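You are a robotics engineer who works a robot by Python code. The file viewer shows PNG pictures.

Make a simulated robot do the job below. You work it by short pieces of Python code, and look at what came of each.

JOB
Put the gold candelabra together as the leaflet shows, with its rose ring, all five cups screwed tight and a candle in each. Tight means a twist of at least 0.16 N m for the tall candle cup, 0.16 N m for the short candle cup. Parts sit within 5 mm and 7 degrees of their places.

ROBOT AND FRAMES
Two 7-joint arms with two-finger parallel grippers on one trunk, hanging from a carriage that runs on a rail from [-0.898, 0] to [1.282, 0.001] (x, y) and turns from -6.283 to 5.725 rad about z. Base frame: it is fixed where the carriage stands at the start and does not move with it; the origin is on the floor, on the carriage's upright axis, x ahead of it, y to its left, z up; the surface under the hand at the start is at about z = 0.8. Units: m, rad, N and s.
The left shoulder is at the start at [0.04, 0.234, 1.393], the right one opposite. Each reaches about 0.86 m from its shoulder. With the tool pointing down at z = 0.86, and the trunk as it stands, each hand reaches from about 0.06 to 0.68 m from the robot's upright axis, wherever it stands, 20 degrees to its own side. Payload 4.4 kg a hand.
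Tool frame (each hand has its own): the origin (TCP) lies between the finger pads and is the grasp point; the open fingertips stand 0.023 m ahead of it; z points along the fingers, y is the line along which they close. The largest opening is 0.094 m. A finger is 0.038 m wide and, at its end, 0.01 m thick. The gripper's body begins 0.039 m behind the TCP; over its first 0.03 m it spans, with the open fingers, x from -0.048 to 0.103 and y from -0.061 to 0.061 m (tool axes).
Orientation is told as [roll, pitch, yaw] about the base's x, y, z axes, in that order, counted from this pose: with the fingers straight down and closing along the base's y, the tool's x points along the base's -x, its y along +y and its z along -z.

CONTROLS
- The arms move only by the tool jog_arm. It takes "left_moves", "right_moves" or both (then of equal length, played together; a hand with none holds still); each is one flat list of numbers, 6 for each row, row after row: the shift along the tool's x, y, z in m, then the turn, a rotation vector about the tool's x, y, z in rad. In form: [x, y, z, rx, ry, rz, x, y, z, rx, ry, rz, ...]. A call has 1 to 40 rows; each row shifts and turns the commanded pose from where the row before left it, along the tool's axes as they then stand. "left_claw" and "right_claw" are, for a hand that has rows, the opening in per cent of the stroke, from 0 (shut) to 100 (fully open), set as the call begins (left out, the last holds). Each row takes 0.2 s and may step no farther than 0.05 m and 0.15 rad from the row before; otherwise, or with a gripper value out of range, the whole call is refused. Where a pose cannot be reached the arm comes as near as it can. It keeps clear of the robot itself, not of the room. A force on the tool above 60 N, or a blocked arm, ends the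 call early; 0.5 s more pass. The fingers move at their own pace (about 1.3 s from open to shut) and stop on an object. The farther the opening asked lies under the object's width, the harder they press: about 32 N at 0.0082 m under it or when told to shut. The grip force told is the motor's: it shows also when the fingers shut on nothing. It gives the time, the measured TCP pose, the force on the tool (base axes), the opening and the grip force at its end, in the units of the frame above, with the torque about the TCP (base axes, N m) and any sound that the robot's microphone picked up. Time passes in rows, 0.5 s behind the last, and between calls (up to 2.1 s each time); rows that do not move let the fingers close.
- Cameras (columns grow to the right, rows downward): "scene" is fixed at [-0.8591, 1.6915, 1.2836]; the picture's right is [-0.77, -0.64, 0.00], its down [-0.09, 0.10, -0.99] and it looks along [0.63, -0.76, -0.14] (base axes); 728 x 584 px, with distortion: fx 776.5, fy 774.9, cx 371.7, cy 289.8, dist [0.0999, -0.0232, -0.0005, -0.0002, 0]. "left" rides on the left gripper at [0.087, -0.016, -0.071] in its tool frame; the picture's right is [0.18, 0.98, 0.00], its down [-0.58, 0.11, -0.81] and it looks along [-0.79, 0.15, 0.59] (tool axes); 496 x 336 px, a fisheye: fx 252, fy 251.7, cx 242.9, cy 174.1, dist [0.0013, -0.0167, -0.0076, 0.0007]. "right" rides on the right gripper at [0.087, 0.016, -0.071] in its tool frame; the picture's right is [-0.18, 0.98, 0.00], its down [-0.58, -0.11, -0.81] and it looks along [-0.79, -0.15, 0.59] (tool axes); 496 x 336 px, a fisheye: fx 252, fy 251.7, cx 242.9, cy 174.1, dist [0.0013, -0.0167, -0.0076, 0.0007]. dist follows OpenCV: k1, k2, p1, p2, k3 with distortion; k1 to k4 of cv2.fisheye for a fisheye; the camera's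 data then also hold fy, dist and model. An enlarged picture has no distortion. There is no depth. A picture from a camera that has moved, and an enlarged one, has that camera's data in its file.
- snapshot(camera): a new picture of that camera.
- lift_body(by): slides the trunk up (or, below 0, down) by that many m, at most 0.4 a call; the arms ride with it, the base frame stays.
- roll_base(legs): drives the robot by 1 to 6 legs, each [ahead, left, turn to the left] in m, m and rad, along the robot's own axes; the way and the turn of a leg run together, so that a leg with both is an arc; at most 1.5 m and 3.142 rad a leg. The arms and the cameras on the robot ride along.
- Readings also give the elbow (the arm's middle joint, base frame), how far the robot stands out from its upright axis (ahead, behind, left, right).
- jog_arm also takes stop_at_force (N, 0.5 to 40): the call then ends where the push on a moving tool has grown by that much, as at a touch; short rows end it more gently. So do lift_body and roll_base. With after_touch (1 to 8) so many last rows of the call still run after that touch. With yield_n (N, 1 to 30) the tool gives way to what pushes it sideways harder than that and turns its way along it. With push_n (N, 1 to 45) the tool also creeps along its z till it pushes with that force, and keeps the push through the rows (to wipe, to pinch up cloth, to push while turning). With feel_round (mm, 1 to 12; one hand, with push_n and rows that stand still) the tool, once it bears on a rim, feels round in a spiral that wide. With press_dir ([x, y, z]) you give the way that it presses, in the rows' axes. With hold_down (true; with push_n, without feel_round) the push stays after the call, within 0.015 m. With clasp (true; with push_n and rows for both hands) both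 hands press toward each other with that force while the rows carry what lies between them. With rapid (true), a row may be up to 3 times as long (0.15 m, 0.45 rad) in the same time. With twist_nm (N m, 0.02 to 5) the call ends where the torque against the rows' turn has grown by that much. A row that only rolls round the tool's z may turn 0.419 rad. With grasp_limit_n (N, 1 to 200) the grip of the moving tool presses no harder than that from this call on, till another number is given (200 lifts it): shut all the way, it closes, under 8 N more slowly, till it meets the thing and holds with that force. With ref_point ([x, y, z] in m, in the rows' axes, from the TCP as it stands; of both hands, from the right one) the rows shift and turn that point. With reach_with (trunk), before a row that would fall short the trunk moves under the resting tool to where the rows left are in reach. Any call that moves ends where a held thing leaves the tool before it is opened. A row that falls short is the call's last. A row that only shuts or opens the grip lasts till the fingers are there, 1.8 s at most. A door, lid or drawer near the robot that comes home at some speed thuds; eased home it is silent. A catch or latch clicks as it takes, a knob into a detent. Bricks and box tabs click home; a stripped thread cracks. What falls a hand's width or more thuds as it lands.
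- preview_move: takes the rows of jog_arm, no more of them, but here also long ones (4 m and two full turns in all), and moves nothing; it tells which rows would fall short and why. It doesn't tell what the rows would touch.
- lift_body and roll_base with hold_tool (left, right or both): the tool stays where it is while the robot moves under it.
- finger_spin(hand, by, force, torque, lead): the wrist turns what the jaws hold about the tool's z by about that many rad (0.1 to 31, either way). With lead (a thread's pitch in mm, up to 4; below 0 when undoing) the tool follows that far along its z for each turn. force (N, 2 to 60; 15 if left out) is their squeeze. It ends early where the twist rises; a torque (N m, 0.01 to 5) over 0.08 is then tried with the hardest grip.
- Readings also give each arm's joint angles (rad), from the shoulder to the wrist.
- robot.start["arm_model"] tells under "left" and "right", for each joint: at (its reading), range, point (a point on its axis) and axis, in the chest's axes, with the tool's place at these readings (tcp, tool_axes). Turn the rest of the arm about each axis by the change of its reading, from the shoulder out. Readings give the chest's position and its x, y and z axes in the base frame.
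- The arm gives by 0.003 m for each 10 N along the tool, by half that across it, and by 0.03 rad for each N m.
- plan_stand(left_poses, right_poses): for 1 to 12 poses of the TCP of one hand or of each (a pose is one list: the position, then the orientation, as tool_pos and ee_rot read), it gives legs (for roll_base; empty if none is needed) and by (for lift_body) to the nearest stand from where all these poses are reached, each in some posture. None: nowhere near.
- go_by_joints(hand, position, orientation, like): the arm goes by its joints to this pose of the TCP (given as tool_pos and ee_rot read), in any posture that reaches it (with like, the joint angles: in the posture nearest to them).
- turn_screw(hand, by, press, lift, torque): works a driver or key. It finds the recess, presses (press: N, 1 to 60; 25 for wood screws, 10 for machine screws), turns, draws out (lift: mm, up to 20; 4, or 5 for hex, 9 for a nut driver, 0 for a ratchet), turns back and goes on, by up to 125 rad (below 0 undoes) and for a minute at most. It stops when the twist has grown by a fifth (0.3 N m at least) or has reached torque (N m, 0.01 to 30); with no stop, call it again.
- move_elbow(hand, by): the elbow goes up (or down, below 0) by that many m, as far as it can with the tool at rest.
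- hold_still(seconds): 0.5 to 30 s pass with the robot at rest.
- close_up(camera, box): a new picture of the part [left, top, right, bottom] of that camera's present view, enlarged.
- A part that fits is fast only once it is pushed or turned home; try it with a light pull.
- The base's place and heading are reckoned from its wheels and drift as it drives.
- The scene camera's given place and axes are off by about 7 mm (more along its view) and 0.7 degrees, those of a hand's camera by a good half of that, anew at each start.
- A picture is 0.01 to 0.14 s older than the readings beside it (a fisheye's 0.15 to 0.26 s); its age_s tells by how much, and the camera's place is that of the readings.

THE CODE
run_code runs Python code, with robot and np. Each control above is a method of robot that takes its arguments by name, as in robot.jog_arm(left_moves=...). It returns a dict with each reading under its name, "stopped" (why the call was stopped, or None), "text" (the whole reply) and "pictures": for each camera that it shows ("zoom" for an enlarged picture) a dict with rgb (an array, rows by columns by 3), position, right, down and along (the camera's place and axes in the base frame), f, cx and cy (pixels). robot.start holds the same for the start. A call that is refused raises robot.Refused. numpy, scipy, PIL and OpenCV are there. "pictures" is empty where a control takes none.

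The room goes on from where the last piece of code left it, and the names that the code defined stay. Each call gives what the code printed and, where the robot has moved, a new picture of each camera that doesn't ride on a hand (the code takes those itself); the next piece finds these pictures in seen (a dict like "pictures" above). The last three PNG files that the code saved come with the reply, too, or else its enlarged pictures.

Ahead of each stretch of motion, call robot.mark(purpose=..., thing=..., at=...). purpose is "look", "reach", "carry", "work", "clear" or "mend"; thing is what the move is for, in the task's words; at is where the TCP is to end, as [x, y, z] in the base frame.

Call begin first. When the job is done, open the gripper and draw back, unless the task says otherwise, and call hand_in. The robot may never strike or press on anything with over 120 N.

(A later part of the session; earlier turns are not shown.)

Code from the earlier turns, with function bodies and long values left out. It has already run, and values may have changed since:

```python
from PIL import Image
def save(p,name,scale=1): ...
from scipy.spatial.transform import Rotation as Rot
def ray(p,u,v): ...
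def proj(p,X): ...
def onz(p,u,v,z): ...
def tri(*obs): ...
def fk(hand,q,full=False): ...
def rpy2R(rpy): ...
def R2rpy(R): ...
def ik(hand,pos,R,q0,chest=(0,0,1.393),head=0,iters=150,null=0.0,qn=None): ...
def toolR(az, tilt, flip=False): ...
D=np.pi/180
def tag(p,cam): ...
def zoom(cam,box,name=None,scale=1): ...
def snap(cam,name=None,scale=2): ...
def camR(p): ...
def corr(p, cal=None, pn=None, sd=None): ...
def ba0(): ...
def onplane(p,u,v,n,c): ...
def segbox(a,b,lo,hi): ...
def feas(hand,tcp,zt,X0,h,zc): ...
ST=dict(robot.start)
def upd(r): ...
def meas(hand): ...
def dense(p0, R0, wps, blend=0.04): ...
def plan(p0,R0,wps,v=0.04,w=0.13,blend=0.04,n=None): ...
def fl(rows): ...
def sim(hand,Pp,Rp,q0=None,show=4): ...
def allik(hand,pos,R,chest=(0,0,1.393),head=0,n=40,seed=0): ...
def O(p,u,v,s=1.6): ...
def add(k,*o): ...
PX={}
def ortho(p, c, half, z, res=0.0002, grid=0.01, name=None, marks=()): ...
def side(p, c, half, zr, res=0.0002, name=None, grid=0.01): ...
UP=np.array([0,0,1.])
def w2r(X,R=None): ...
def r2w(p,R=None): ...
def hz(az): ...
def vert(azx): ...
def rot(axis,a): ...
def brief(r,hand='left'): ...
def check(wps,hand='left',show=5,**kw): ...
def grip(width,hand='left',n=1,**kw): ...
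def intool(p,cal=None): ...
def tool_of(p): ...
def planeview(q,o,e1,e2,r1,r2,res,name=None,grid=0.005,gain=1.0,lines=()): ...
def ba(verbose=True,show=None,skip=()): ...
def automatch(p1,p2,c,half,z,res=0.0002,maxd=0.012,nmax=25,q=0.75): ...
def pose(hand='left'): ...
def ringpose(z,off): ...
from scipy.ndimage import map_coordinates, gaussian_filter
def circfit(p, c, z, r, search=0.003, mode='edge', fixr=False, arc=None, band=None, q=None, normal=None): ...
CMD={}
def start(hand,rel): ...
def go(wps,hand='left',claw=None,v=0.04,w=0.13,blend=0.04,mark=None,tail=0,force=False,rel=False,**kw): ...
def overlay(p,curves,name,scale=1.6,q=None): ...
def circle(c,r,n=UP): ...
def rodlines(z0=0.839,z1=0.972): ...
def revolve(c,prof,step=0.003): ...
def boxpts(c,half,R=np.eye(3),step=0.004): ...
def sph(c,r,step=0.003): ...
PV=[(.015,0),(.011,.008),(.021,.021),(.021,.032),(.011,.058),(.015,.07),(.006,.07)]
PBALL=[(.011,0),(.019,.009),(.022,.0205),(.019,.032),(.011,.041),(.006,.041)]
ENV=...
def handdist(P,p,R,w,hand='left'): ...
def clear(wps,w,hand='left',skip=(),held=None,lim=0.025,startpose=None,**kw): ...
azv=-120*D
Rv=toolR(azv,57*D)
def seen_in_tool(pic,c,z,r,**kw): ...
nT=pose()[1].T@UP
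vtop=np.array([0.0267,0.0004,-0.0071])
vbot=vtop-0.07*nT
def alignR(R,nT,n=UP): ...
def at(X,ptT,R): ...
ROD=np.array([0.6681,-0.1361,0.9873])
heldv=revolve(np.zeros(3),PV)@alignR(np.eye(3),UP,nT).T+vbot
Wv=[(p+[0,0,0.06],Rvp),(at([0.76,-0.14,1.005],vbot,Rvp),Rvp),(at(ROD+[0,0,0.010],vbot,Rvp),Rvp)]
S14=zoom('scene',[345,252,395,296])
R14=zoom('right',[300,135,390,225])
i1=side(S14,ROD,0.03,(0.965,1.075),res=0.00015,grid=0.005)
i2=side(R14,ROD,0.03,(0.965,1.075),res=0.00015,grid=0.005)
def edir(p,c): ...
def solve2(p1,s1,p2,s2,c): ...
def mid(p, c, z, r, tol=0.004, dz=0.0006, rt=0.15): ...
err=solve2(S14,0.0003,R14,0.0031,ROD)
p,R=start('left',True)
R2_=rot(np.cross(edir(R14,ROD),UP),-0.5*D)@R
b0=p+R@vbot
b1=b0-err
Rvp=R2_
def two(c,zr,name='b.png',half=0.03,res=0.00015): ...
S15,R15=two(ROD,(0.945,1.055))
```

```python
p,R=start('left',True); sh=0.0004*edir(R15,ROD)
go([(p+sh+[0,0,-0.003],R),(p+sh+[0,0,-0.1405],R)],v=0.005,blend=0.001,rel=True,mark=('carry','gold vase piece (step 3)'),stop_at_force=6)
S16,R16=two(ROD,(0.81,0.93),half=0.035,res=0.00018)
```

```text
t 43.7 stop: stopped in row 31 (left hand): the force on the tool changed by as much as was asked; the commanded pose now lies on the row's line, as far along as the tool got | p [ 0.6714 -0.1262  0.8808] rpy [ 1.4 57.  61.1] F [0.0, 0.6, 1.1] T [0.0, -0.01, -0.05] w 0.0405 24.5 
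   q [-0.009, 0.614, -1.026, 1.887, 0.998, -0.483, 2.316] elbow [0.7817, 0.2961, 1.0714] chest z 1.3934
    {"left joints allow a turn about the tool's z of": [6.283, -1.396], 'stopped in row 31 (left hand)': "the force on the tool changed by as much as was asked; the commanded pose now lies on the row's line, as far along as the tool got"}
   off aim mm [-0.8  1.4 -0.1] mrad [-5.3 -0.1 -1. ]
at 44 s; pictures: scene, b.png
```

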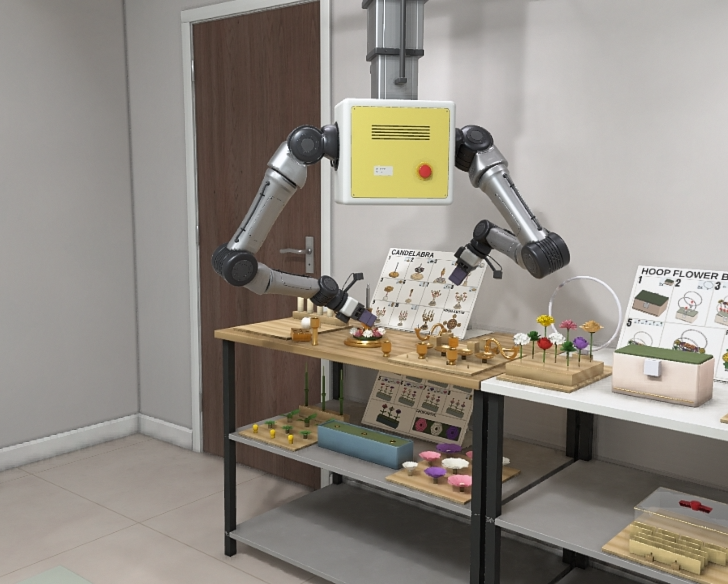

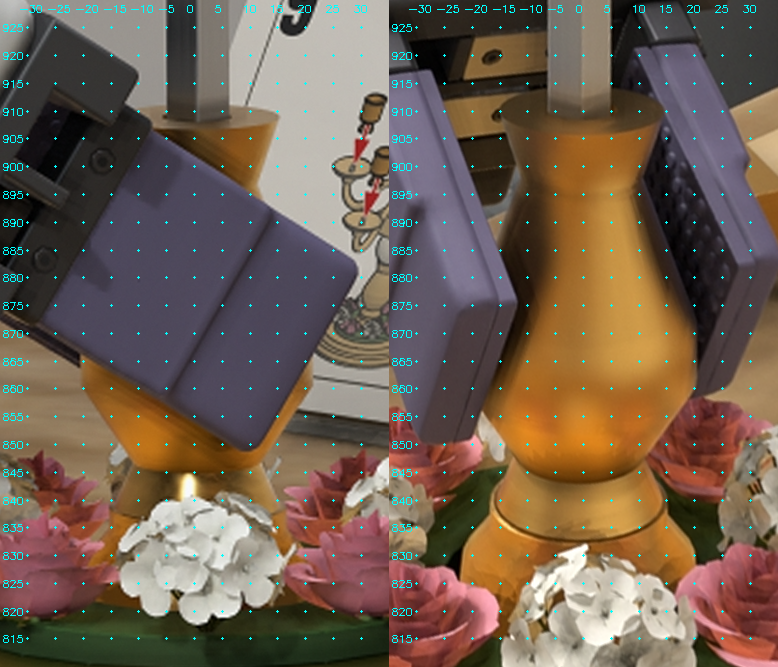

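```python
ENV['vase']=revolve(np.r_[ROD[:2],0.8389],PV)
p,R=pose(); Bl=PX['ball']; Pb=np.r_[Bl[:2],0.839]-0.009*hz(azv)
W=[(p-0.03*hz(azv)+[0,0,0.012],R),(p-0.075*hz(azv)+[0,0,0.05],R),(Pb-0.07*hz(azv)+[0,0,0.085],Rv),(Pb-0.05*Rv[:,2]+[0,0,0.01],Rv)]
clear(W+[(Pb,Rv)],0.06,blend=0.03); check(W+[(Pb,Rv)])
```

```text
clear(mm) of 60: {'vase': (6.6, 'f-', 1), 'ring': (6.6, 'f+', 1), 'ball': (7.9, 'f-', 58), 'table': (12.0, '', 59), 'rod': (14.9, 'cam', 0), 'base': (18.3, 'f-', 0), 'tall': (20.9, 'body', 5)}
0 [ 0.6714 -0.1262  0.8808] [-0.    0.62 -1.04  1.88  1.02 -0.48  2.3 ] 0.0 elbow [0.783 0.298 1.073]
5 [ 0.776  -0.0658  0.9291] [ 0.12  0.94 -1.04  1.98  1.51 -0.43  2.03] 0.0 elbow [0.863 0.348 1.154]
10 [ 0.9639 -0.0797  0.9227] [ 0.32  0.87 -0.86  1.5   2.02 -0.82  1.55] 0.0 elbow [0.898 0.3   1.153]
14 [ 0.9443 -0.1405  0.839 ] [ 0.37  0.6  -0.9   1.17  1.98 -0.83  1.4 ] 0.0 elbow [0.873 0.217 1.1  ]
14 every row is in reach
at 44 s; pictures: scene
```

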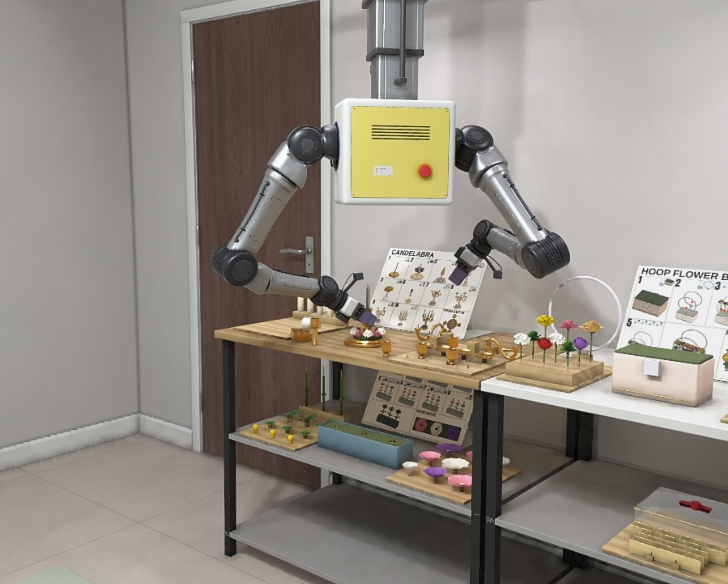

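```python
def go(wps,hand='left',claw=None,v=0.04,w=0.13,blend=0.04,mark=None,lead=0,tail=0,force=False,rel=False,**kw):
    p,R=start(hand,rel); rows,Pp,Rp=plan(p,R,wps,v=v,w=w,blend=blend)
    rows=np.vstack([np.zeros((lead,6)),rows,np.zeros((tail,6))])
    assert len(rows)<=40,len(rows)
    pv=robot.preview_move(**{hand+'_moves':fl(rows)})['text']
    if 'every row is in reach' not in pv and not force: raise Exception(pv)
    if mark: robot.mark(purpose=mark[0],thing=mark[1],at=[float(a) for a in w2r(Pp[-1])])
    a={hand+'_moves':fl(rows)}; a.update(kw)
    if claw is not None: a[hand+'_claw']=float(np.clip(claw/0.094*100,0,100))
    r=upd(robot.jog_arm(**a)); brief(r,hand)
    CMD[hand]=w2r(Pp[-1],Rp[-1]) if not r['stopped'] and not any(k in kw for k in ('push_n','yield_n')) else None
    p2,R2_=pose(hand); print('   off aim mm',np.round((p2-Pp[-1])*1000,1),'mrad',np.round(Rot.from_matrix(R2_@Rp[-1].T).as_rotvec()*1000,1))
    return r
def release(width,thing,hand='left'):
    robot.mark(purpose='clear',thing=thing,at=[float(a) for a in ST[hand+'_tool_pos']]); return grip(width,hand)
def brief(r,hand='left'):
    p,R=pose(hand)
    print('t',r['time'],'stop:',(r['stopped'] or '')[:230],'| p',p,'rpy',np.round(R2rpy(R)/D,1),'F',r[hand+'_ft_force'],'T',r[hand+'_torque'],'w',r[hand+'_gripper_width'],r[hand+'_gripper_force'],'\n   q',r[hand+'_joint angles'],'elbow',r[hand+'_elbow'],'chest z',r['chest position'][2])
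    ex={k:v for k,v in r.items() if k not in robot.start and not k.startswith('stopped in') and 'joints allow' not in k and not ('mean force' in k and hand not in k)}
    if ex: print('   ',ex)
release(0.06,'gold vase piece (step 3)')
W[-1]=(Pb-0.035*Rv[:,2]+[0,0,0.012],Rv)
go(W,v=0.035,blend=0.03,mark=('reach','white ball (step 4)'))
L17a=zoom('left',[160,40,340,220],'a.png',1.6)
cc,rr,ct,o=seen_in_tool(L17a,Bl,Bl[2],0.00625,band=0.0003); print(cc,rr,ct)
```

```text
t 44.4 stop:  | p [ 0.6713 -0.1262  0.8808] rpy [ 1.4 57.  61.1] F [-0.5, 0.0, 0.2] T [0.03, 0.01, -0.01] w 0.0607 0.2 
   q [-0.009, 0.614, -1.028, 1.887, 0.998, -0.483, 2.316] elbow [0.7813, 0.297, 1.0723] chest z 1.3934
    {'left_mean force': [0.09, 0.15, 0.29]}
t 47.7 stop:  | p [ 0.9592 -0.1159  0.8718] rpy [ 0.2 56.9 60.5] F [-0.7, 0.4, -0.7] T [0.05, 0.01, -0.01] w 0.0607 0.0 
   q [0.325, 0.689, -0.817, 1.306, 1.936, -0.859, 1.497] elbow [0.8783, 0.2499, 1.1106] chest z 1.3935
   off aim mm [ 0.2 -0.8  1.8] mrad [3.  0.8 5.8]
[ 0.9372 -0.1475  0.8478] 0.00625 [0.0009 0.0035 0.0453]
at 48 s; pictures: scene, a.png
```

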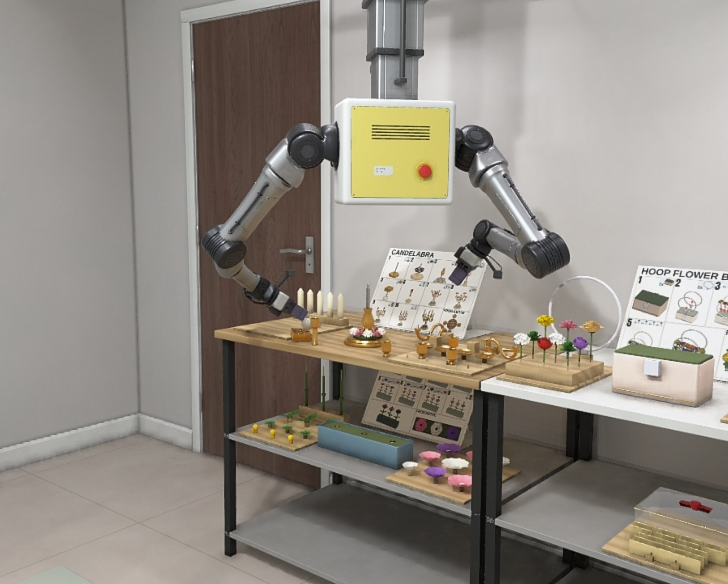

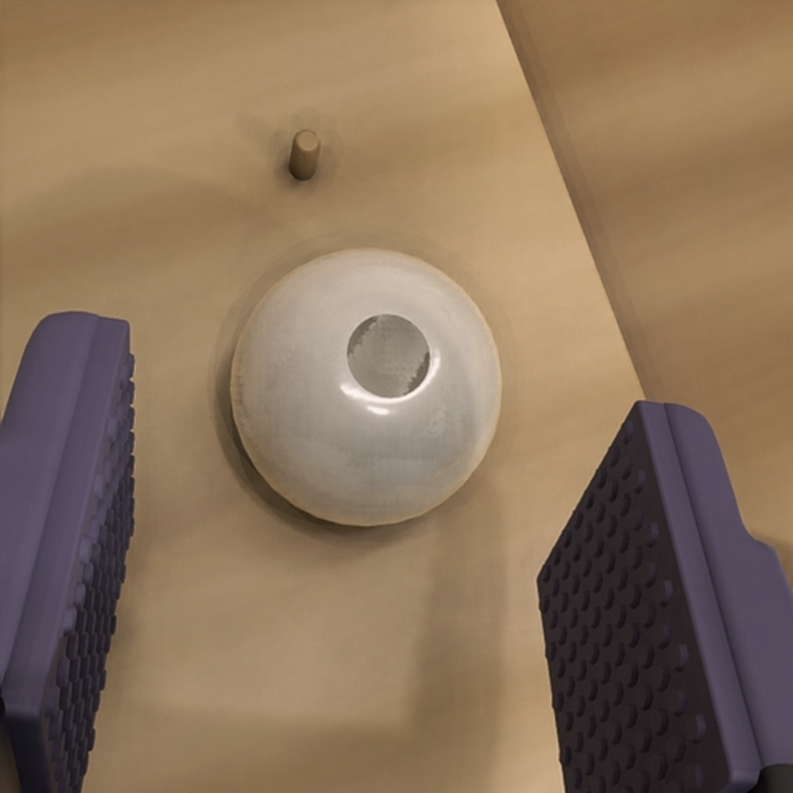

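```python
Bl2=cc.copy(); Pb=np.r_[Bl2[:2],0.8405]-0.009*hz(azv)
go([(Pb,Rv)],v=0.014,rel=True,mark=('reach','white ball (step 4)'))
L18a=zoom('left',[160,70,340,250],'a.png',1.6)
cc,rr,ct,o=seen_in_tool(L18a,Bl2,Bl[2],0.00625,band=0.0003); print(cc,rr,ct)
cc,rr,ct2,o=seen_in_tool(L18a,Bl2,Bl[2]-0.017,0.0222,band=0.0005); print(cc,rr,ct2)
```

```text
t 49.3 stop:  | p [ 0.9423 -0.139   0.8391] rpy [ 0.3 56.8 60.7] F [1.4, 0.8, -0.3] T [0.01, 0.02, 0.02] w 0.0607 0.2 
   q [0.344, 0.599, -0.857, 1.194, 1.937, -0.831, 1.436] elbow [0.8684, 0.2211, 1.0971] chest z 1.3938
   off aim mm [ 0.6  0.7 -1.4] mrad [3.8 1.3 7.4]
[ 0.9388 -0.1466  0.8478] 0.0061937500000000005 [ 0.0118 -0.0007  0.0023]
[ 0.9384 -0.1463  0.8308] 0.02245 [-0.0024 -0.0003  0.0115]
at 49 s; pictures: scene, a.png
```

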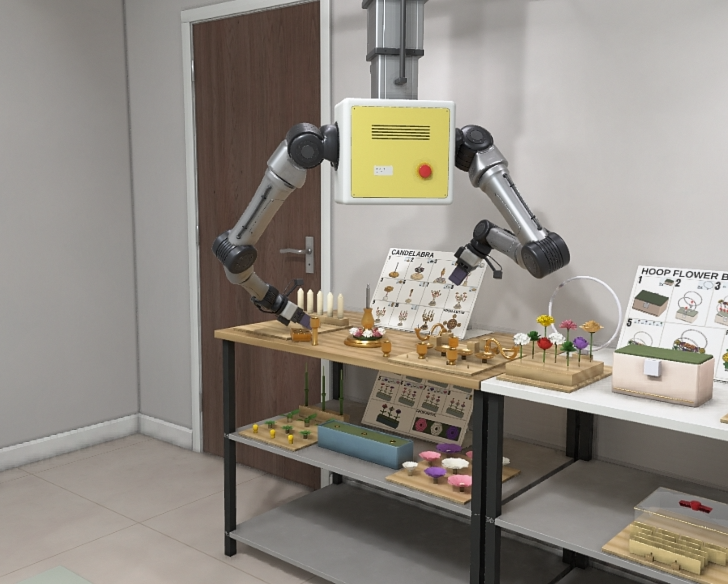

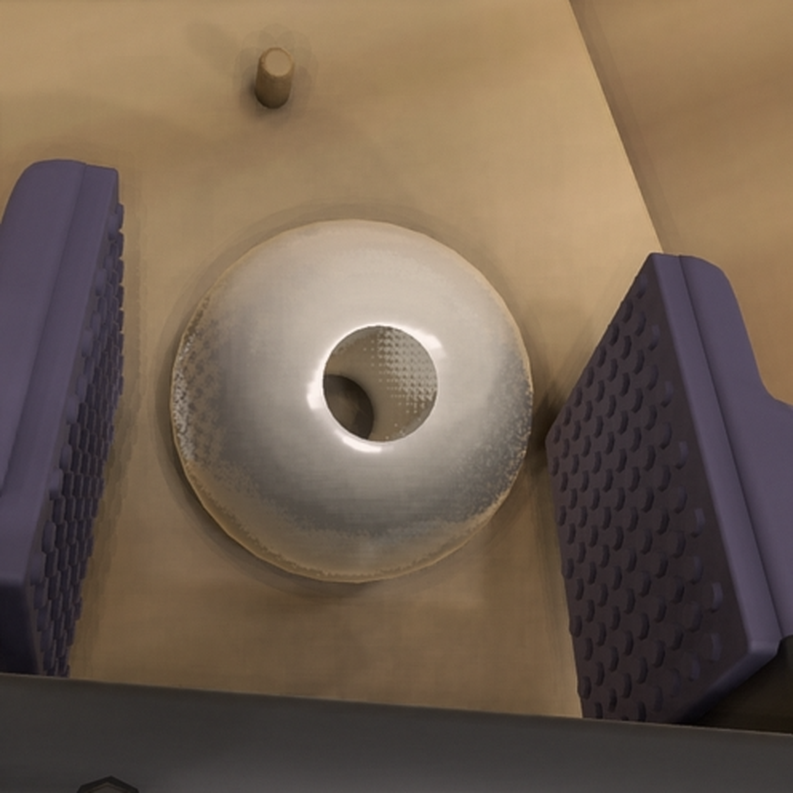

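```python
nT=pose()[1].T@UP
Lpre=zoom('left',[220,130,280,190])
grip(0,grasp_limit_n=16)
Lpost=zoom('left',[220,130,280,190]); L19a=zoom('left',[160,70,340,250],'a.png',1.6)
ims=[]
for P_ in (Lpre,Lpost):
    qT=intool(P_); c1,r1,_=circfit(P_,ct,ct[2],0.0062,q=qT,normal=nT,band=0.0002,search=0.002)
    cb=c1-0.041*nT; c2,r2,_=circfit(P_,cb,cb[2],r1,q=qT,normal=nT,fixr=True,search=0.002,arc=(-110,-10) if False else None)
    print(c1,r1,c2-cb); ims.append(overlay(P_,[circle(c1,r1,nT),(circle(cb,r1,nT),1)],None,scale=1,q=qT))
Image.fromarray(np.hstack(ims)).save('b.png')
```

```text
t 50.8 stop:  | p [ 0.9423 -0.1389  0.8392] rpy [ 0.4 56.9 60.5] F [0.2, 0.1, -0.2] T [0.01, 0.02, 0.03] w 0.0424 15.5 
   q [0.346, 0.597, -0.855, 1.19, 1.937, -0.836, 1.435] elbow [0.8684, 0.2211, 1.0971] chest z 1.3938
    {'left_mean force': [0.04, 0.02, -0.13]}
[ 0.0118 -0.0006  0.0022] 0.0062 [0.0002 0.0004 0.0003]
[0.0119 0.0001 0.0024] 0.0062628 [0.0002 0.0002 0.0003]
at 51 s; pictures: scene, a.png, b.png
```

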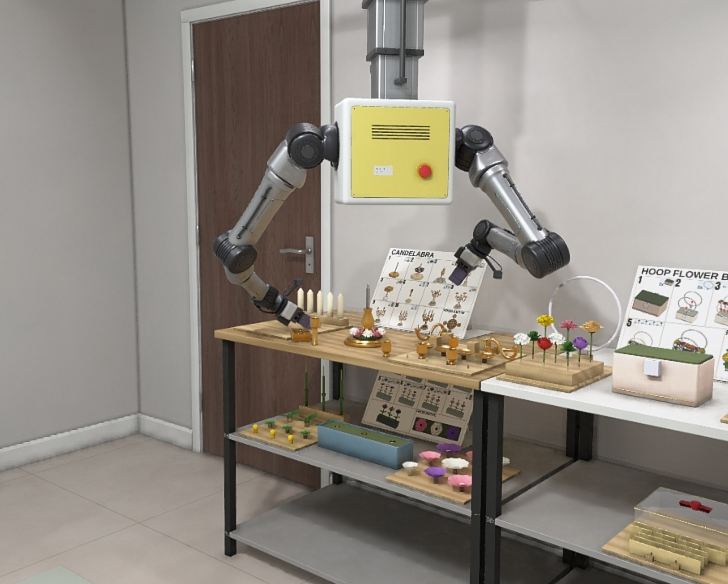

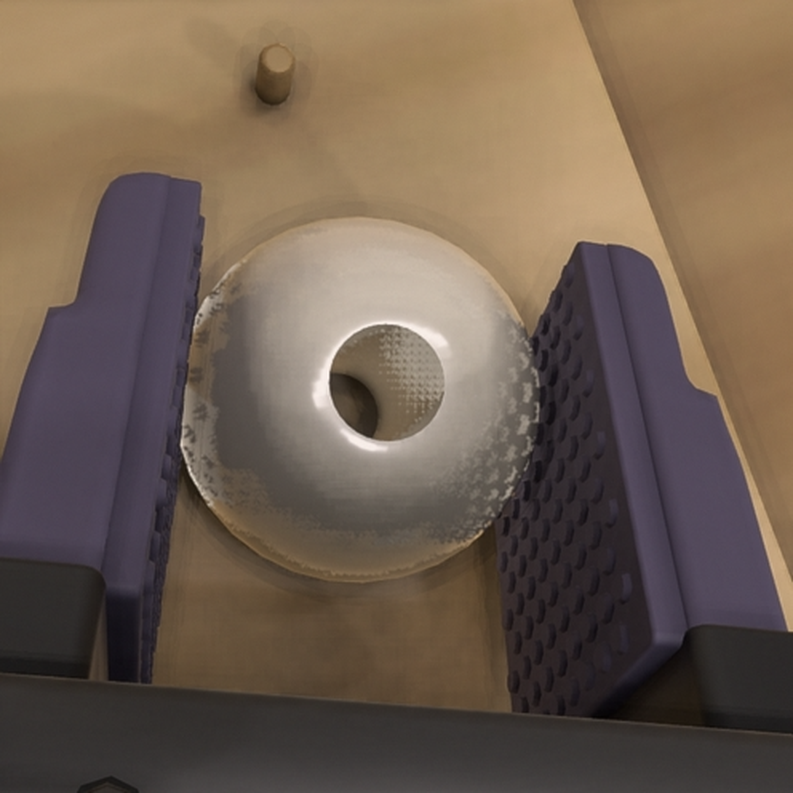

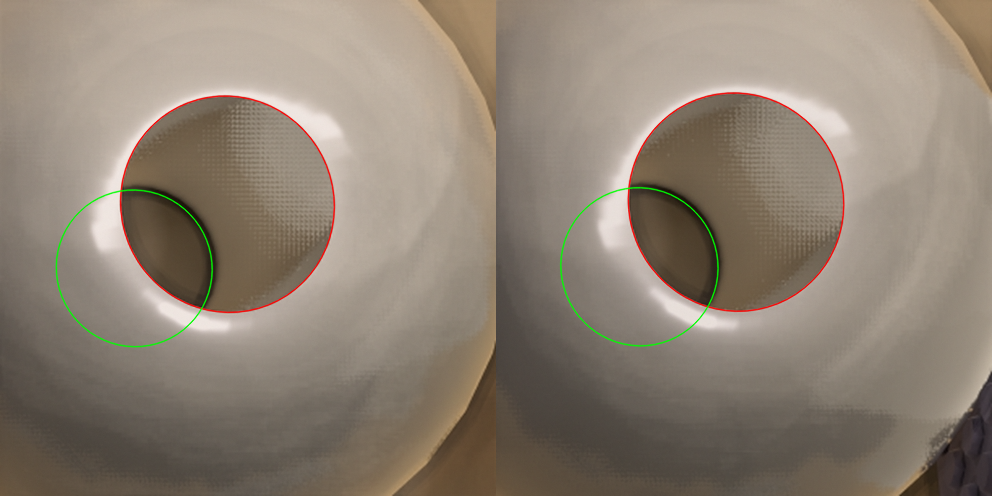

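```python
btop=np.array([0.0119,0.0001,0.0024]); bbot=btop-0.041*nT; ENV.pop('ball')
p,R=pose(); Rbp=alignR(R,nT); RODL=np.array([0.667,-0.1343,0.9873])
heldb=revolve(np.zeros(3),PBALL)@alignR(np.eye(3),UP,nT).T+bbot
Wb=[(p+[0,0,0.06],Rbp),(at([0.77,-0.14,1.003],bbot,Rbp),Rbp),(at(RODL+[0,0,0.008],bbot,Rbp),Rbp)]
clear(Wb,0.043,held=heldb,blend=0.06)
go(Wb,v=0.035,blend=0.06,mark=('carry','white ball (step 4)'))
S20,R20=two(ROD,(0.96,1.05))
for P_ in (S20,R20): print(mid(P_,ROD,0.965,0.0056),mid(P_,ROD,0.981,0.0027),mid(P_,ROD,0.999,0.014,rt=.2),mid(P_,ROD,1.002,0.017,rt=.2))
L20=zoom('left',[220,130,280,190],'a.png')
```

```text
clear(mm) of 50: {'held/rod': (0.8, '', 47), 'table': (12.0, '', 0), 'rod': (16.0, 'f+', 46)}
t 53.8 stop:  | p [ 0.6731 -0.127   1.0298] rpy [ 0.3 56.7 60.4] F [-0.4, 0.0, -0.5] T [0.02, -0.02, 0.0] w 0.0424 15.4 
   q [-0.031, 0.656, -0.873, 2.339, 0.752, -0.84, 2.71] elbow [0.7902, 0.3103, 1.0796] chest z 1.3932
   off aim mm [ 1.8 -0.   2.1] mrad [ 2.4 -2.   0.7]
(np.float64(0.00067), np.float64(0.00566)) (np.float64(0.0007), np.float64(0.00262)) (np.float64(-0.00093), np.float64(0.0135)) (np.float64(-0.00115), np.float64(0.01558))
(np.float64(-0.0003), np.float64(0.00561)) (np.float64(-0.00088), np.float64(0.00309)) (np.float64(-0.00045), np.float64(0.01433)) (np.float64(0.00085), np.float64(0.01898))
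at 54 s; pictures: scene, b.png, a.png
```

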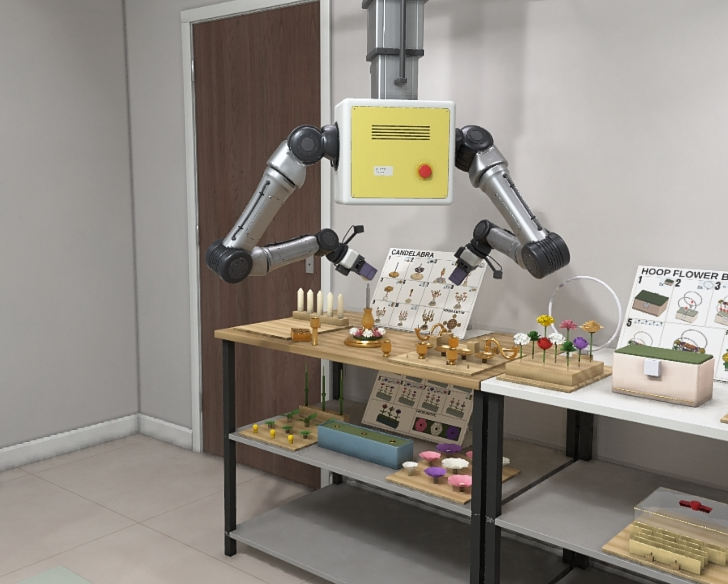

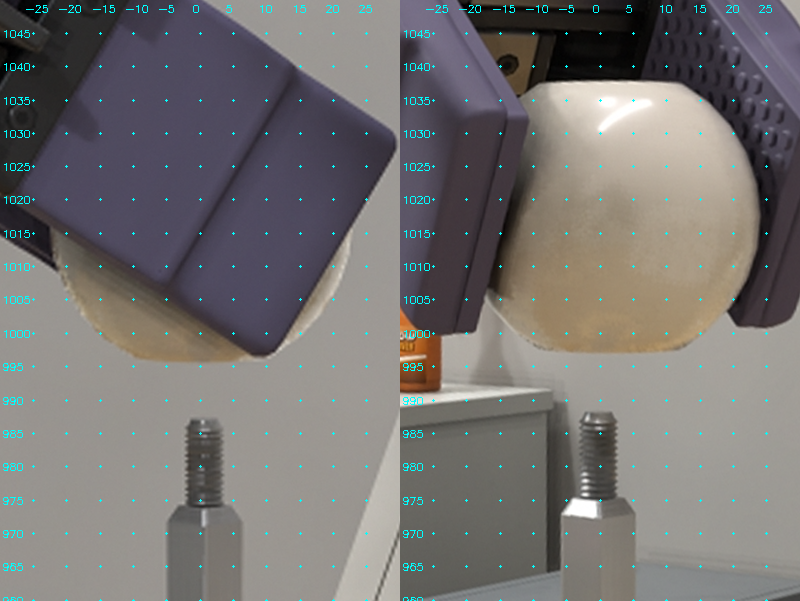

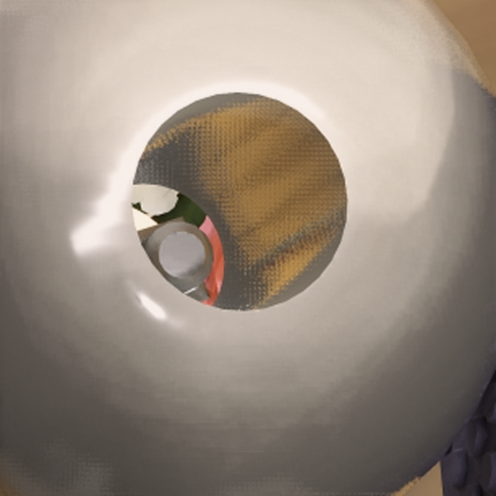

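```python
qT=intool(L20); p,R=start('left',True)
c1,r1,_=circfit(L20,btop,btop[2],0.0062,q=qT,normal=nT,band=0.0002,search=0.001)
tipT=onplane(qT,181,254,nT,nT@bbot-0.0097); e1=R@(bbot-0.0097*nT-tipT); e2=solve2(S20,-0.0005,R20,0.0019,ROD); print(c1,e1,e2)
err=np.r_[(0.7*e1+0.3*e2)[:2],0]; print(err)
if np.linalg.norm(e1[:2]-e2[:2])<0.0012:
    go([(p-err+[0,0,-0.006],R),(p-err+[0,0,-0.0905],R)],v=0.005,blend=0.003,rel=True,mark=('carry','white ball (step 4)'),stop_at_force=6)
    S21,R21=two(ROD,(0.89,1.0),half=0.035,res=0.00018)
```

```text
[0.012  0.     0.0025] [0.0049 0.     0.    ] [ 0.0016 -0.0012  0.    ]
[ 0.0039 -0.0003  0.    ]
at 54 s; pictures: none, as the robot has not moved
```

```python
L20b=zoom('left',[220,130,280,190],'a.png'); print(L20['age_s'],L20b['age_s'],L20['position'],L20b['position'])
S20b,R20b=two(ROD,(0.96,1.05))
```

```text
0.217 0.217 [ 0.6916 -0.126   1.1414] [ 0.6916 -0.126   1.1414]
at 54 s; pictures: a.png, b.png
```

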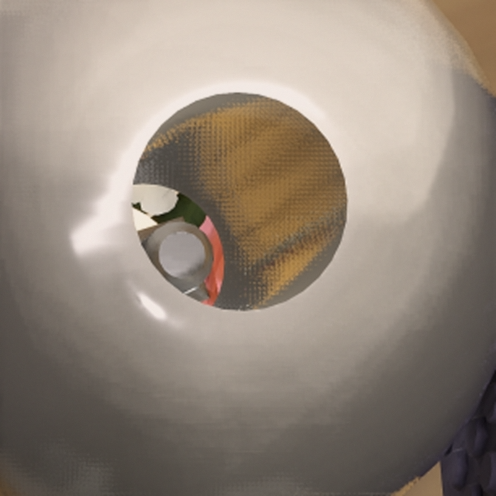

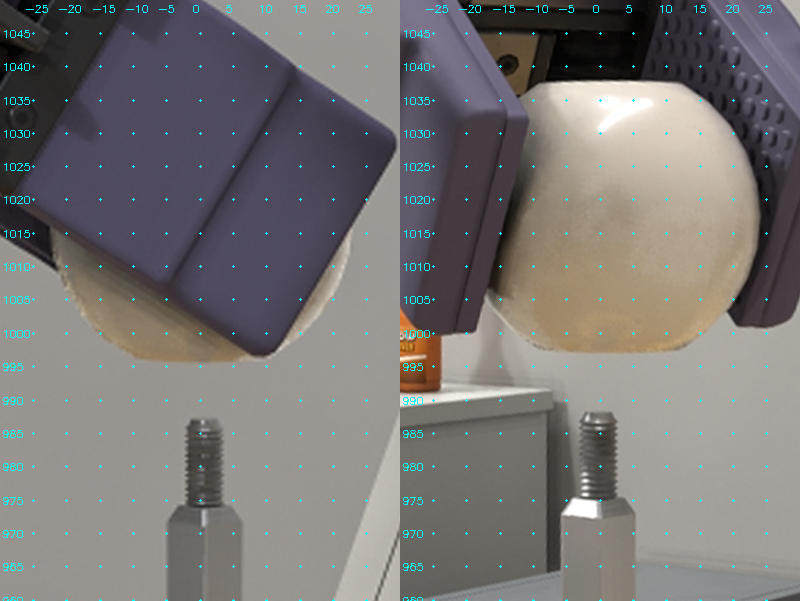

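```python
r=upd(robot.hold_still(seconds=0.5)); brief(r)
L20c=zoom('left',[220,130,280,190],'a.png'); print(L20c['age_s'],L20c['position'])
S20c,R20c=two(ROD,(0.96,1.05)); print(S20c['age_s'],R20c['age_s'],R20['age_s'])
```

```text
t 54.3 stop:  | p [ 0.673  -0.1269  1.0295] rpy [ 0.3 56.7 60.4] F [0.1, 0.1, -1.0] T [0.03, -0.02, -0.02] w 0.0424 15.5 
   q [-0.03, 0.656, -0.874, 2.337, 0.754, -0.838, 2.709] elbow [0.7902, 0.3103, 1.0796] chest z 1.3932
    {'left_mean force': [-0.26, 0.05, -0.54]}
0.229 [ 0.6916 -0.126   1.1411]
0.076 0.173 0.161
at 54 s; pictures: scene, a.png, b.png
```

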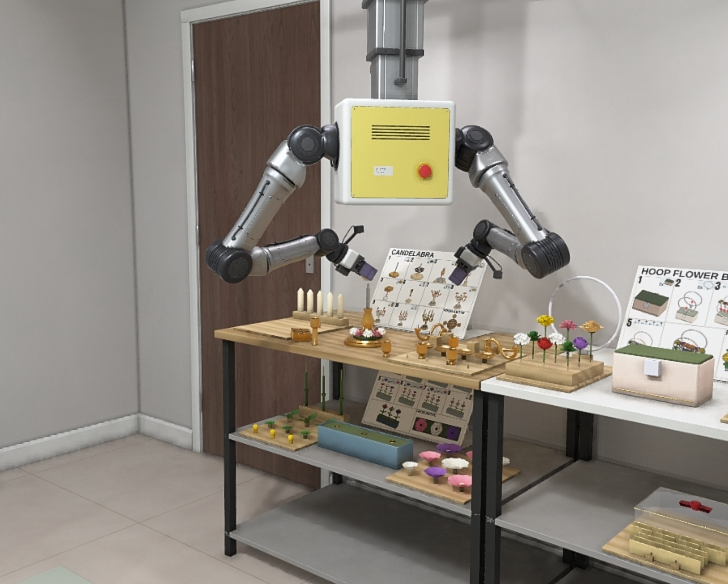

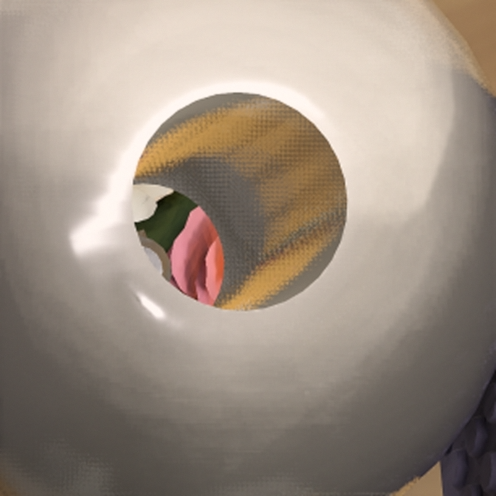

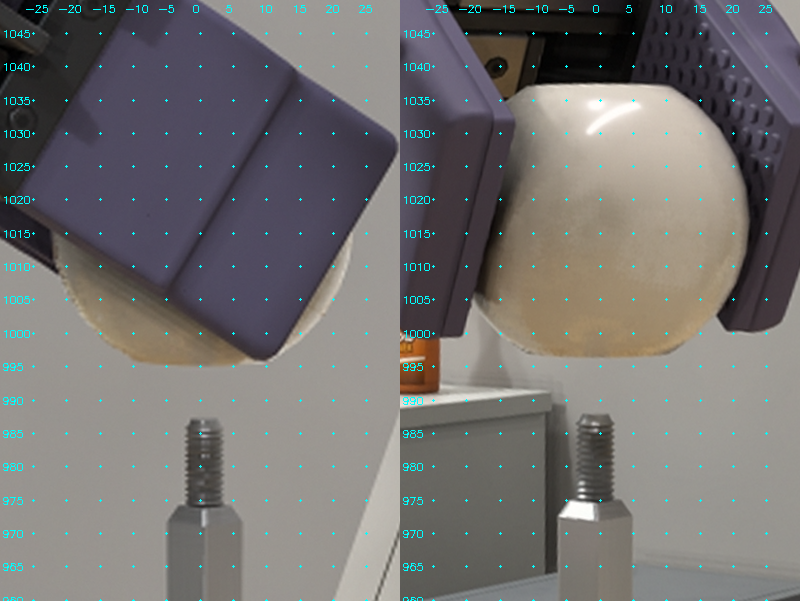

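```python
qT=intool(L20c); p,R=start('left',True)
tipT=onplane(qT,140,262,nT,nT@bbot-0.009); e1=R@(bbot-0.009*nT-tipT); e2=solve2(S20c,-0.0003,R20c,0.0008,ROD); print(e1,e2)
err=np.r_[(0.5*e1+0.5*e2)[:2],0]; print(err)
assert np.linalg.norm(e1[:2]-e2[:2])<0.0015
go([(p-err+[0,0,-0.006],R),(p-err+[0,0,-0.0905],R)],v=0.005,blend=0.003,rel=True,mark=('carry','white ball (step 4)'),stop_at_force=6)
S21,R21=two(ROD,(0.89,1.0),half=0.035,res=0.00018)
```

```text
[0.0013 0.0008 0.    ] [ 0.0008 -0.0004  0.    ]
[0.001  0.0002 0.    ]
t 59.1 stop: stopped in row 21 (left hand): the force on the tool changed by as much as was asked; the commanded pose now lies on the row's line, as far along as the tool got | p [ 0.6706 -0.1275  0.9399] rpy [ 0.3 56.8 60.4] F [0.0, 1.0, 0.4] T [-0.03, -0.03, 0.01] w 0.042 14.8 
   q [-0.051, 0.639, -0.946, 2.084, 0.843, -0.625, 2.498] elbow [0.7807, 0.3131, 1.0768] chest z 1.3931
   off aim mm [-1.3 -0.5  0.9] mrad [-0.5  0.5 -1.8]
at 59 s; pictures: scene, b.png
```

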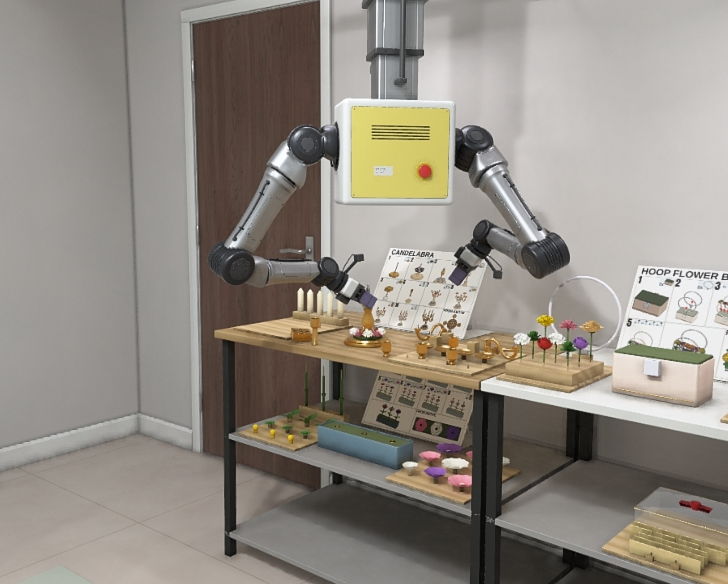

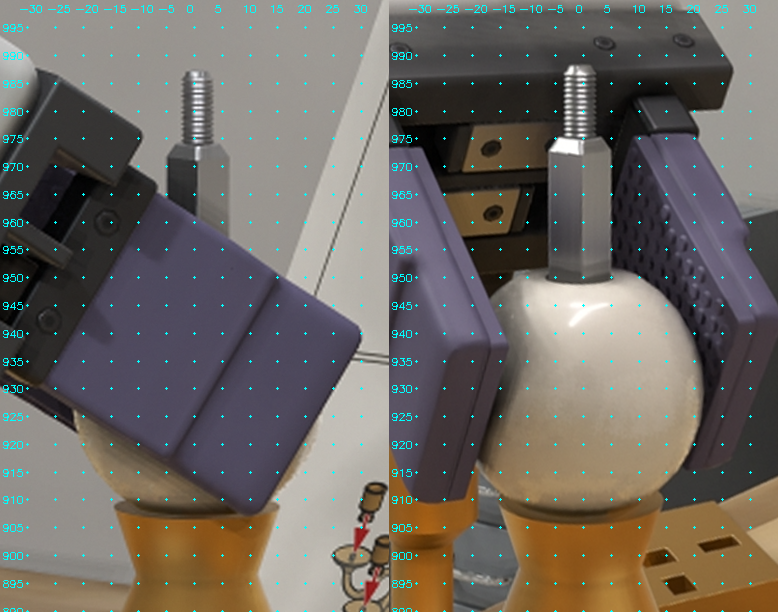

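```python
release(0.072,'white ball (step 4)')
L22=snap('left'); uv=proj(corr(L22),np.r_[ROD[:2],0.972]); print(uv)
L22a=zoom('left',[uv[0]-40,uv[1]-40,uv[0]+40,uv[1]+40],'a.png',1.6)
ortho(L22a,ROD,0.012,0.9725,res=0.00003,grid=0.002,name='b.png')
L22b=zoom('left',[330,0,496,170],'c.png',1.6)
R22=zoom('right',[310,125,370,185])
```

```text
t 60.1 stop:  | p [ 0.6705 -0.1276  0.9399] rpy [ 0.3 56.8 60.4] F [0.0, 0.0, 0.4] T [0.04, 0.0, 0.01] w 0.0722 0.0 
   q [-0.049, 0.639, -0.946, 2.084, 0.843, -0.625, 2.498] elbow [0.7811, 0.3092, 1.0755] chest z 1.3932
    {'left_mean force': [0.03, -0.14, -0.02]}
[256.068  143.7442]
at 60 s; pictures: scene, a.png, b.png, c.png
```

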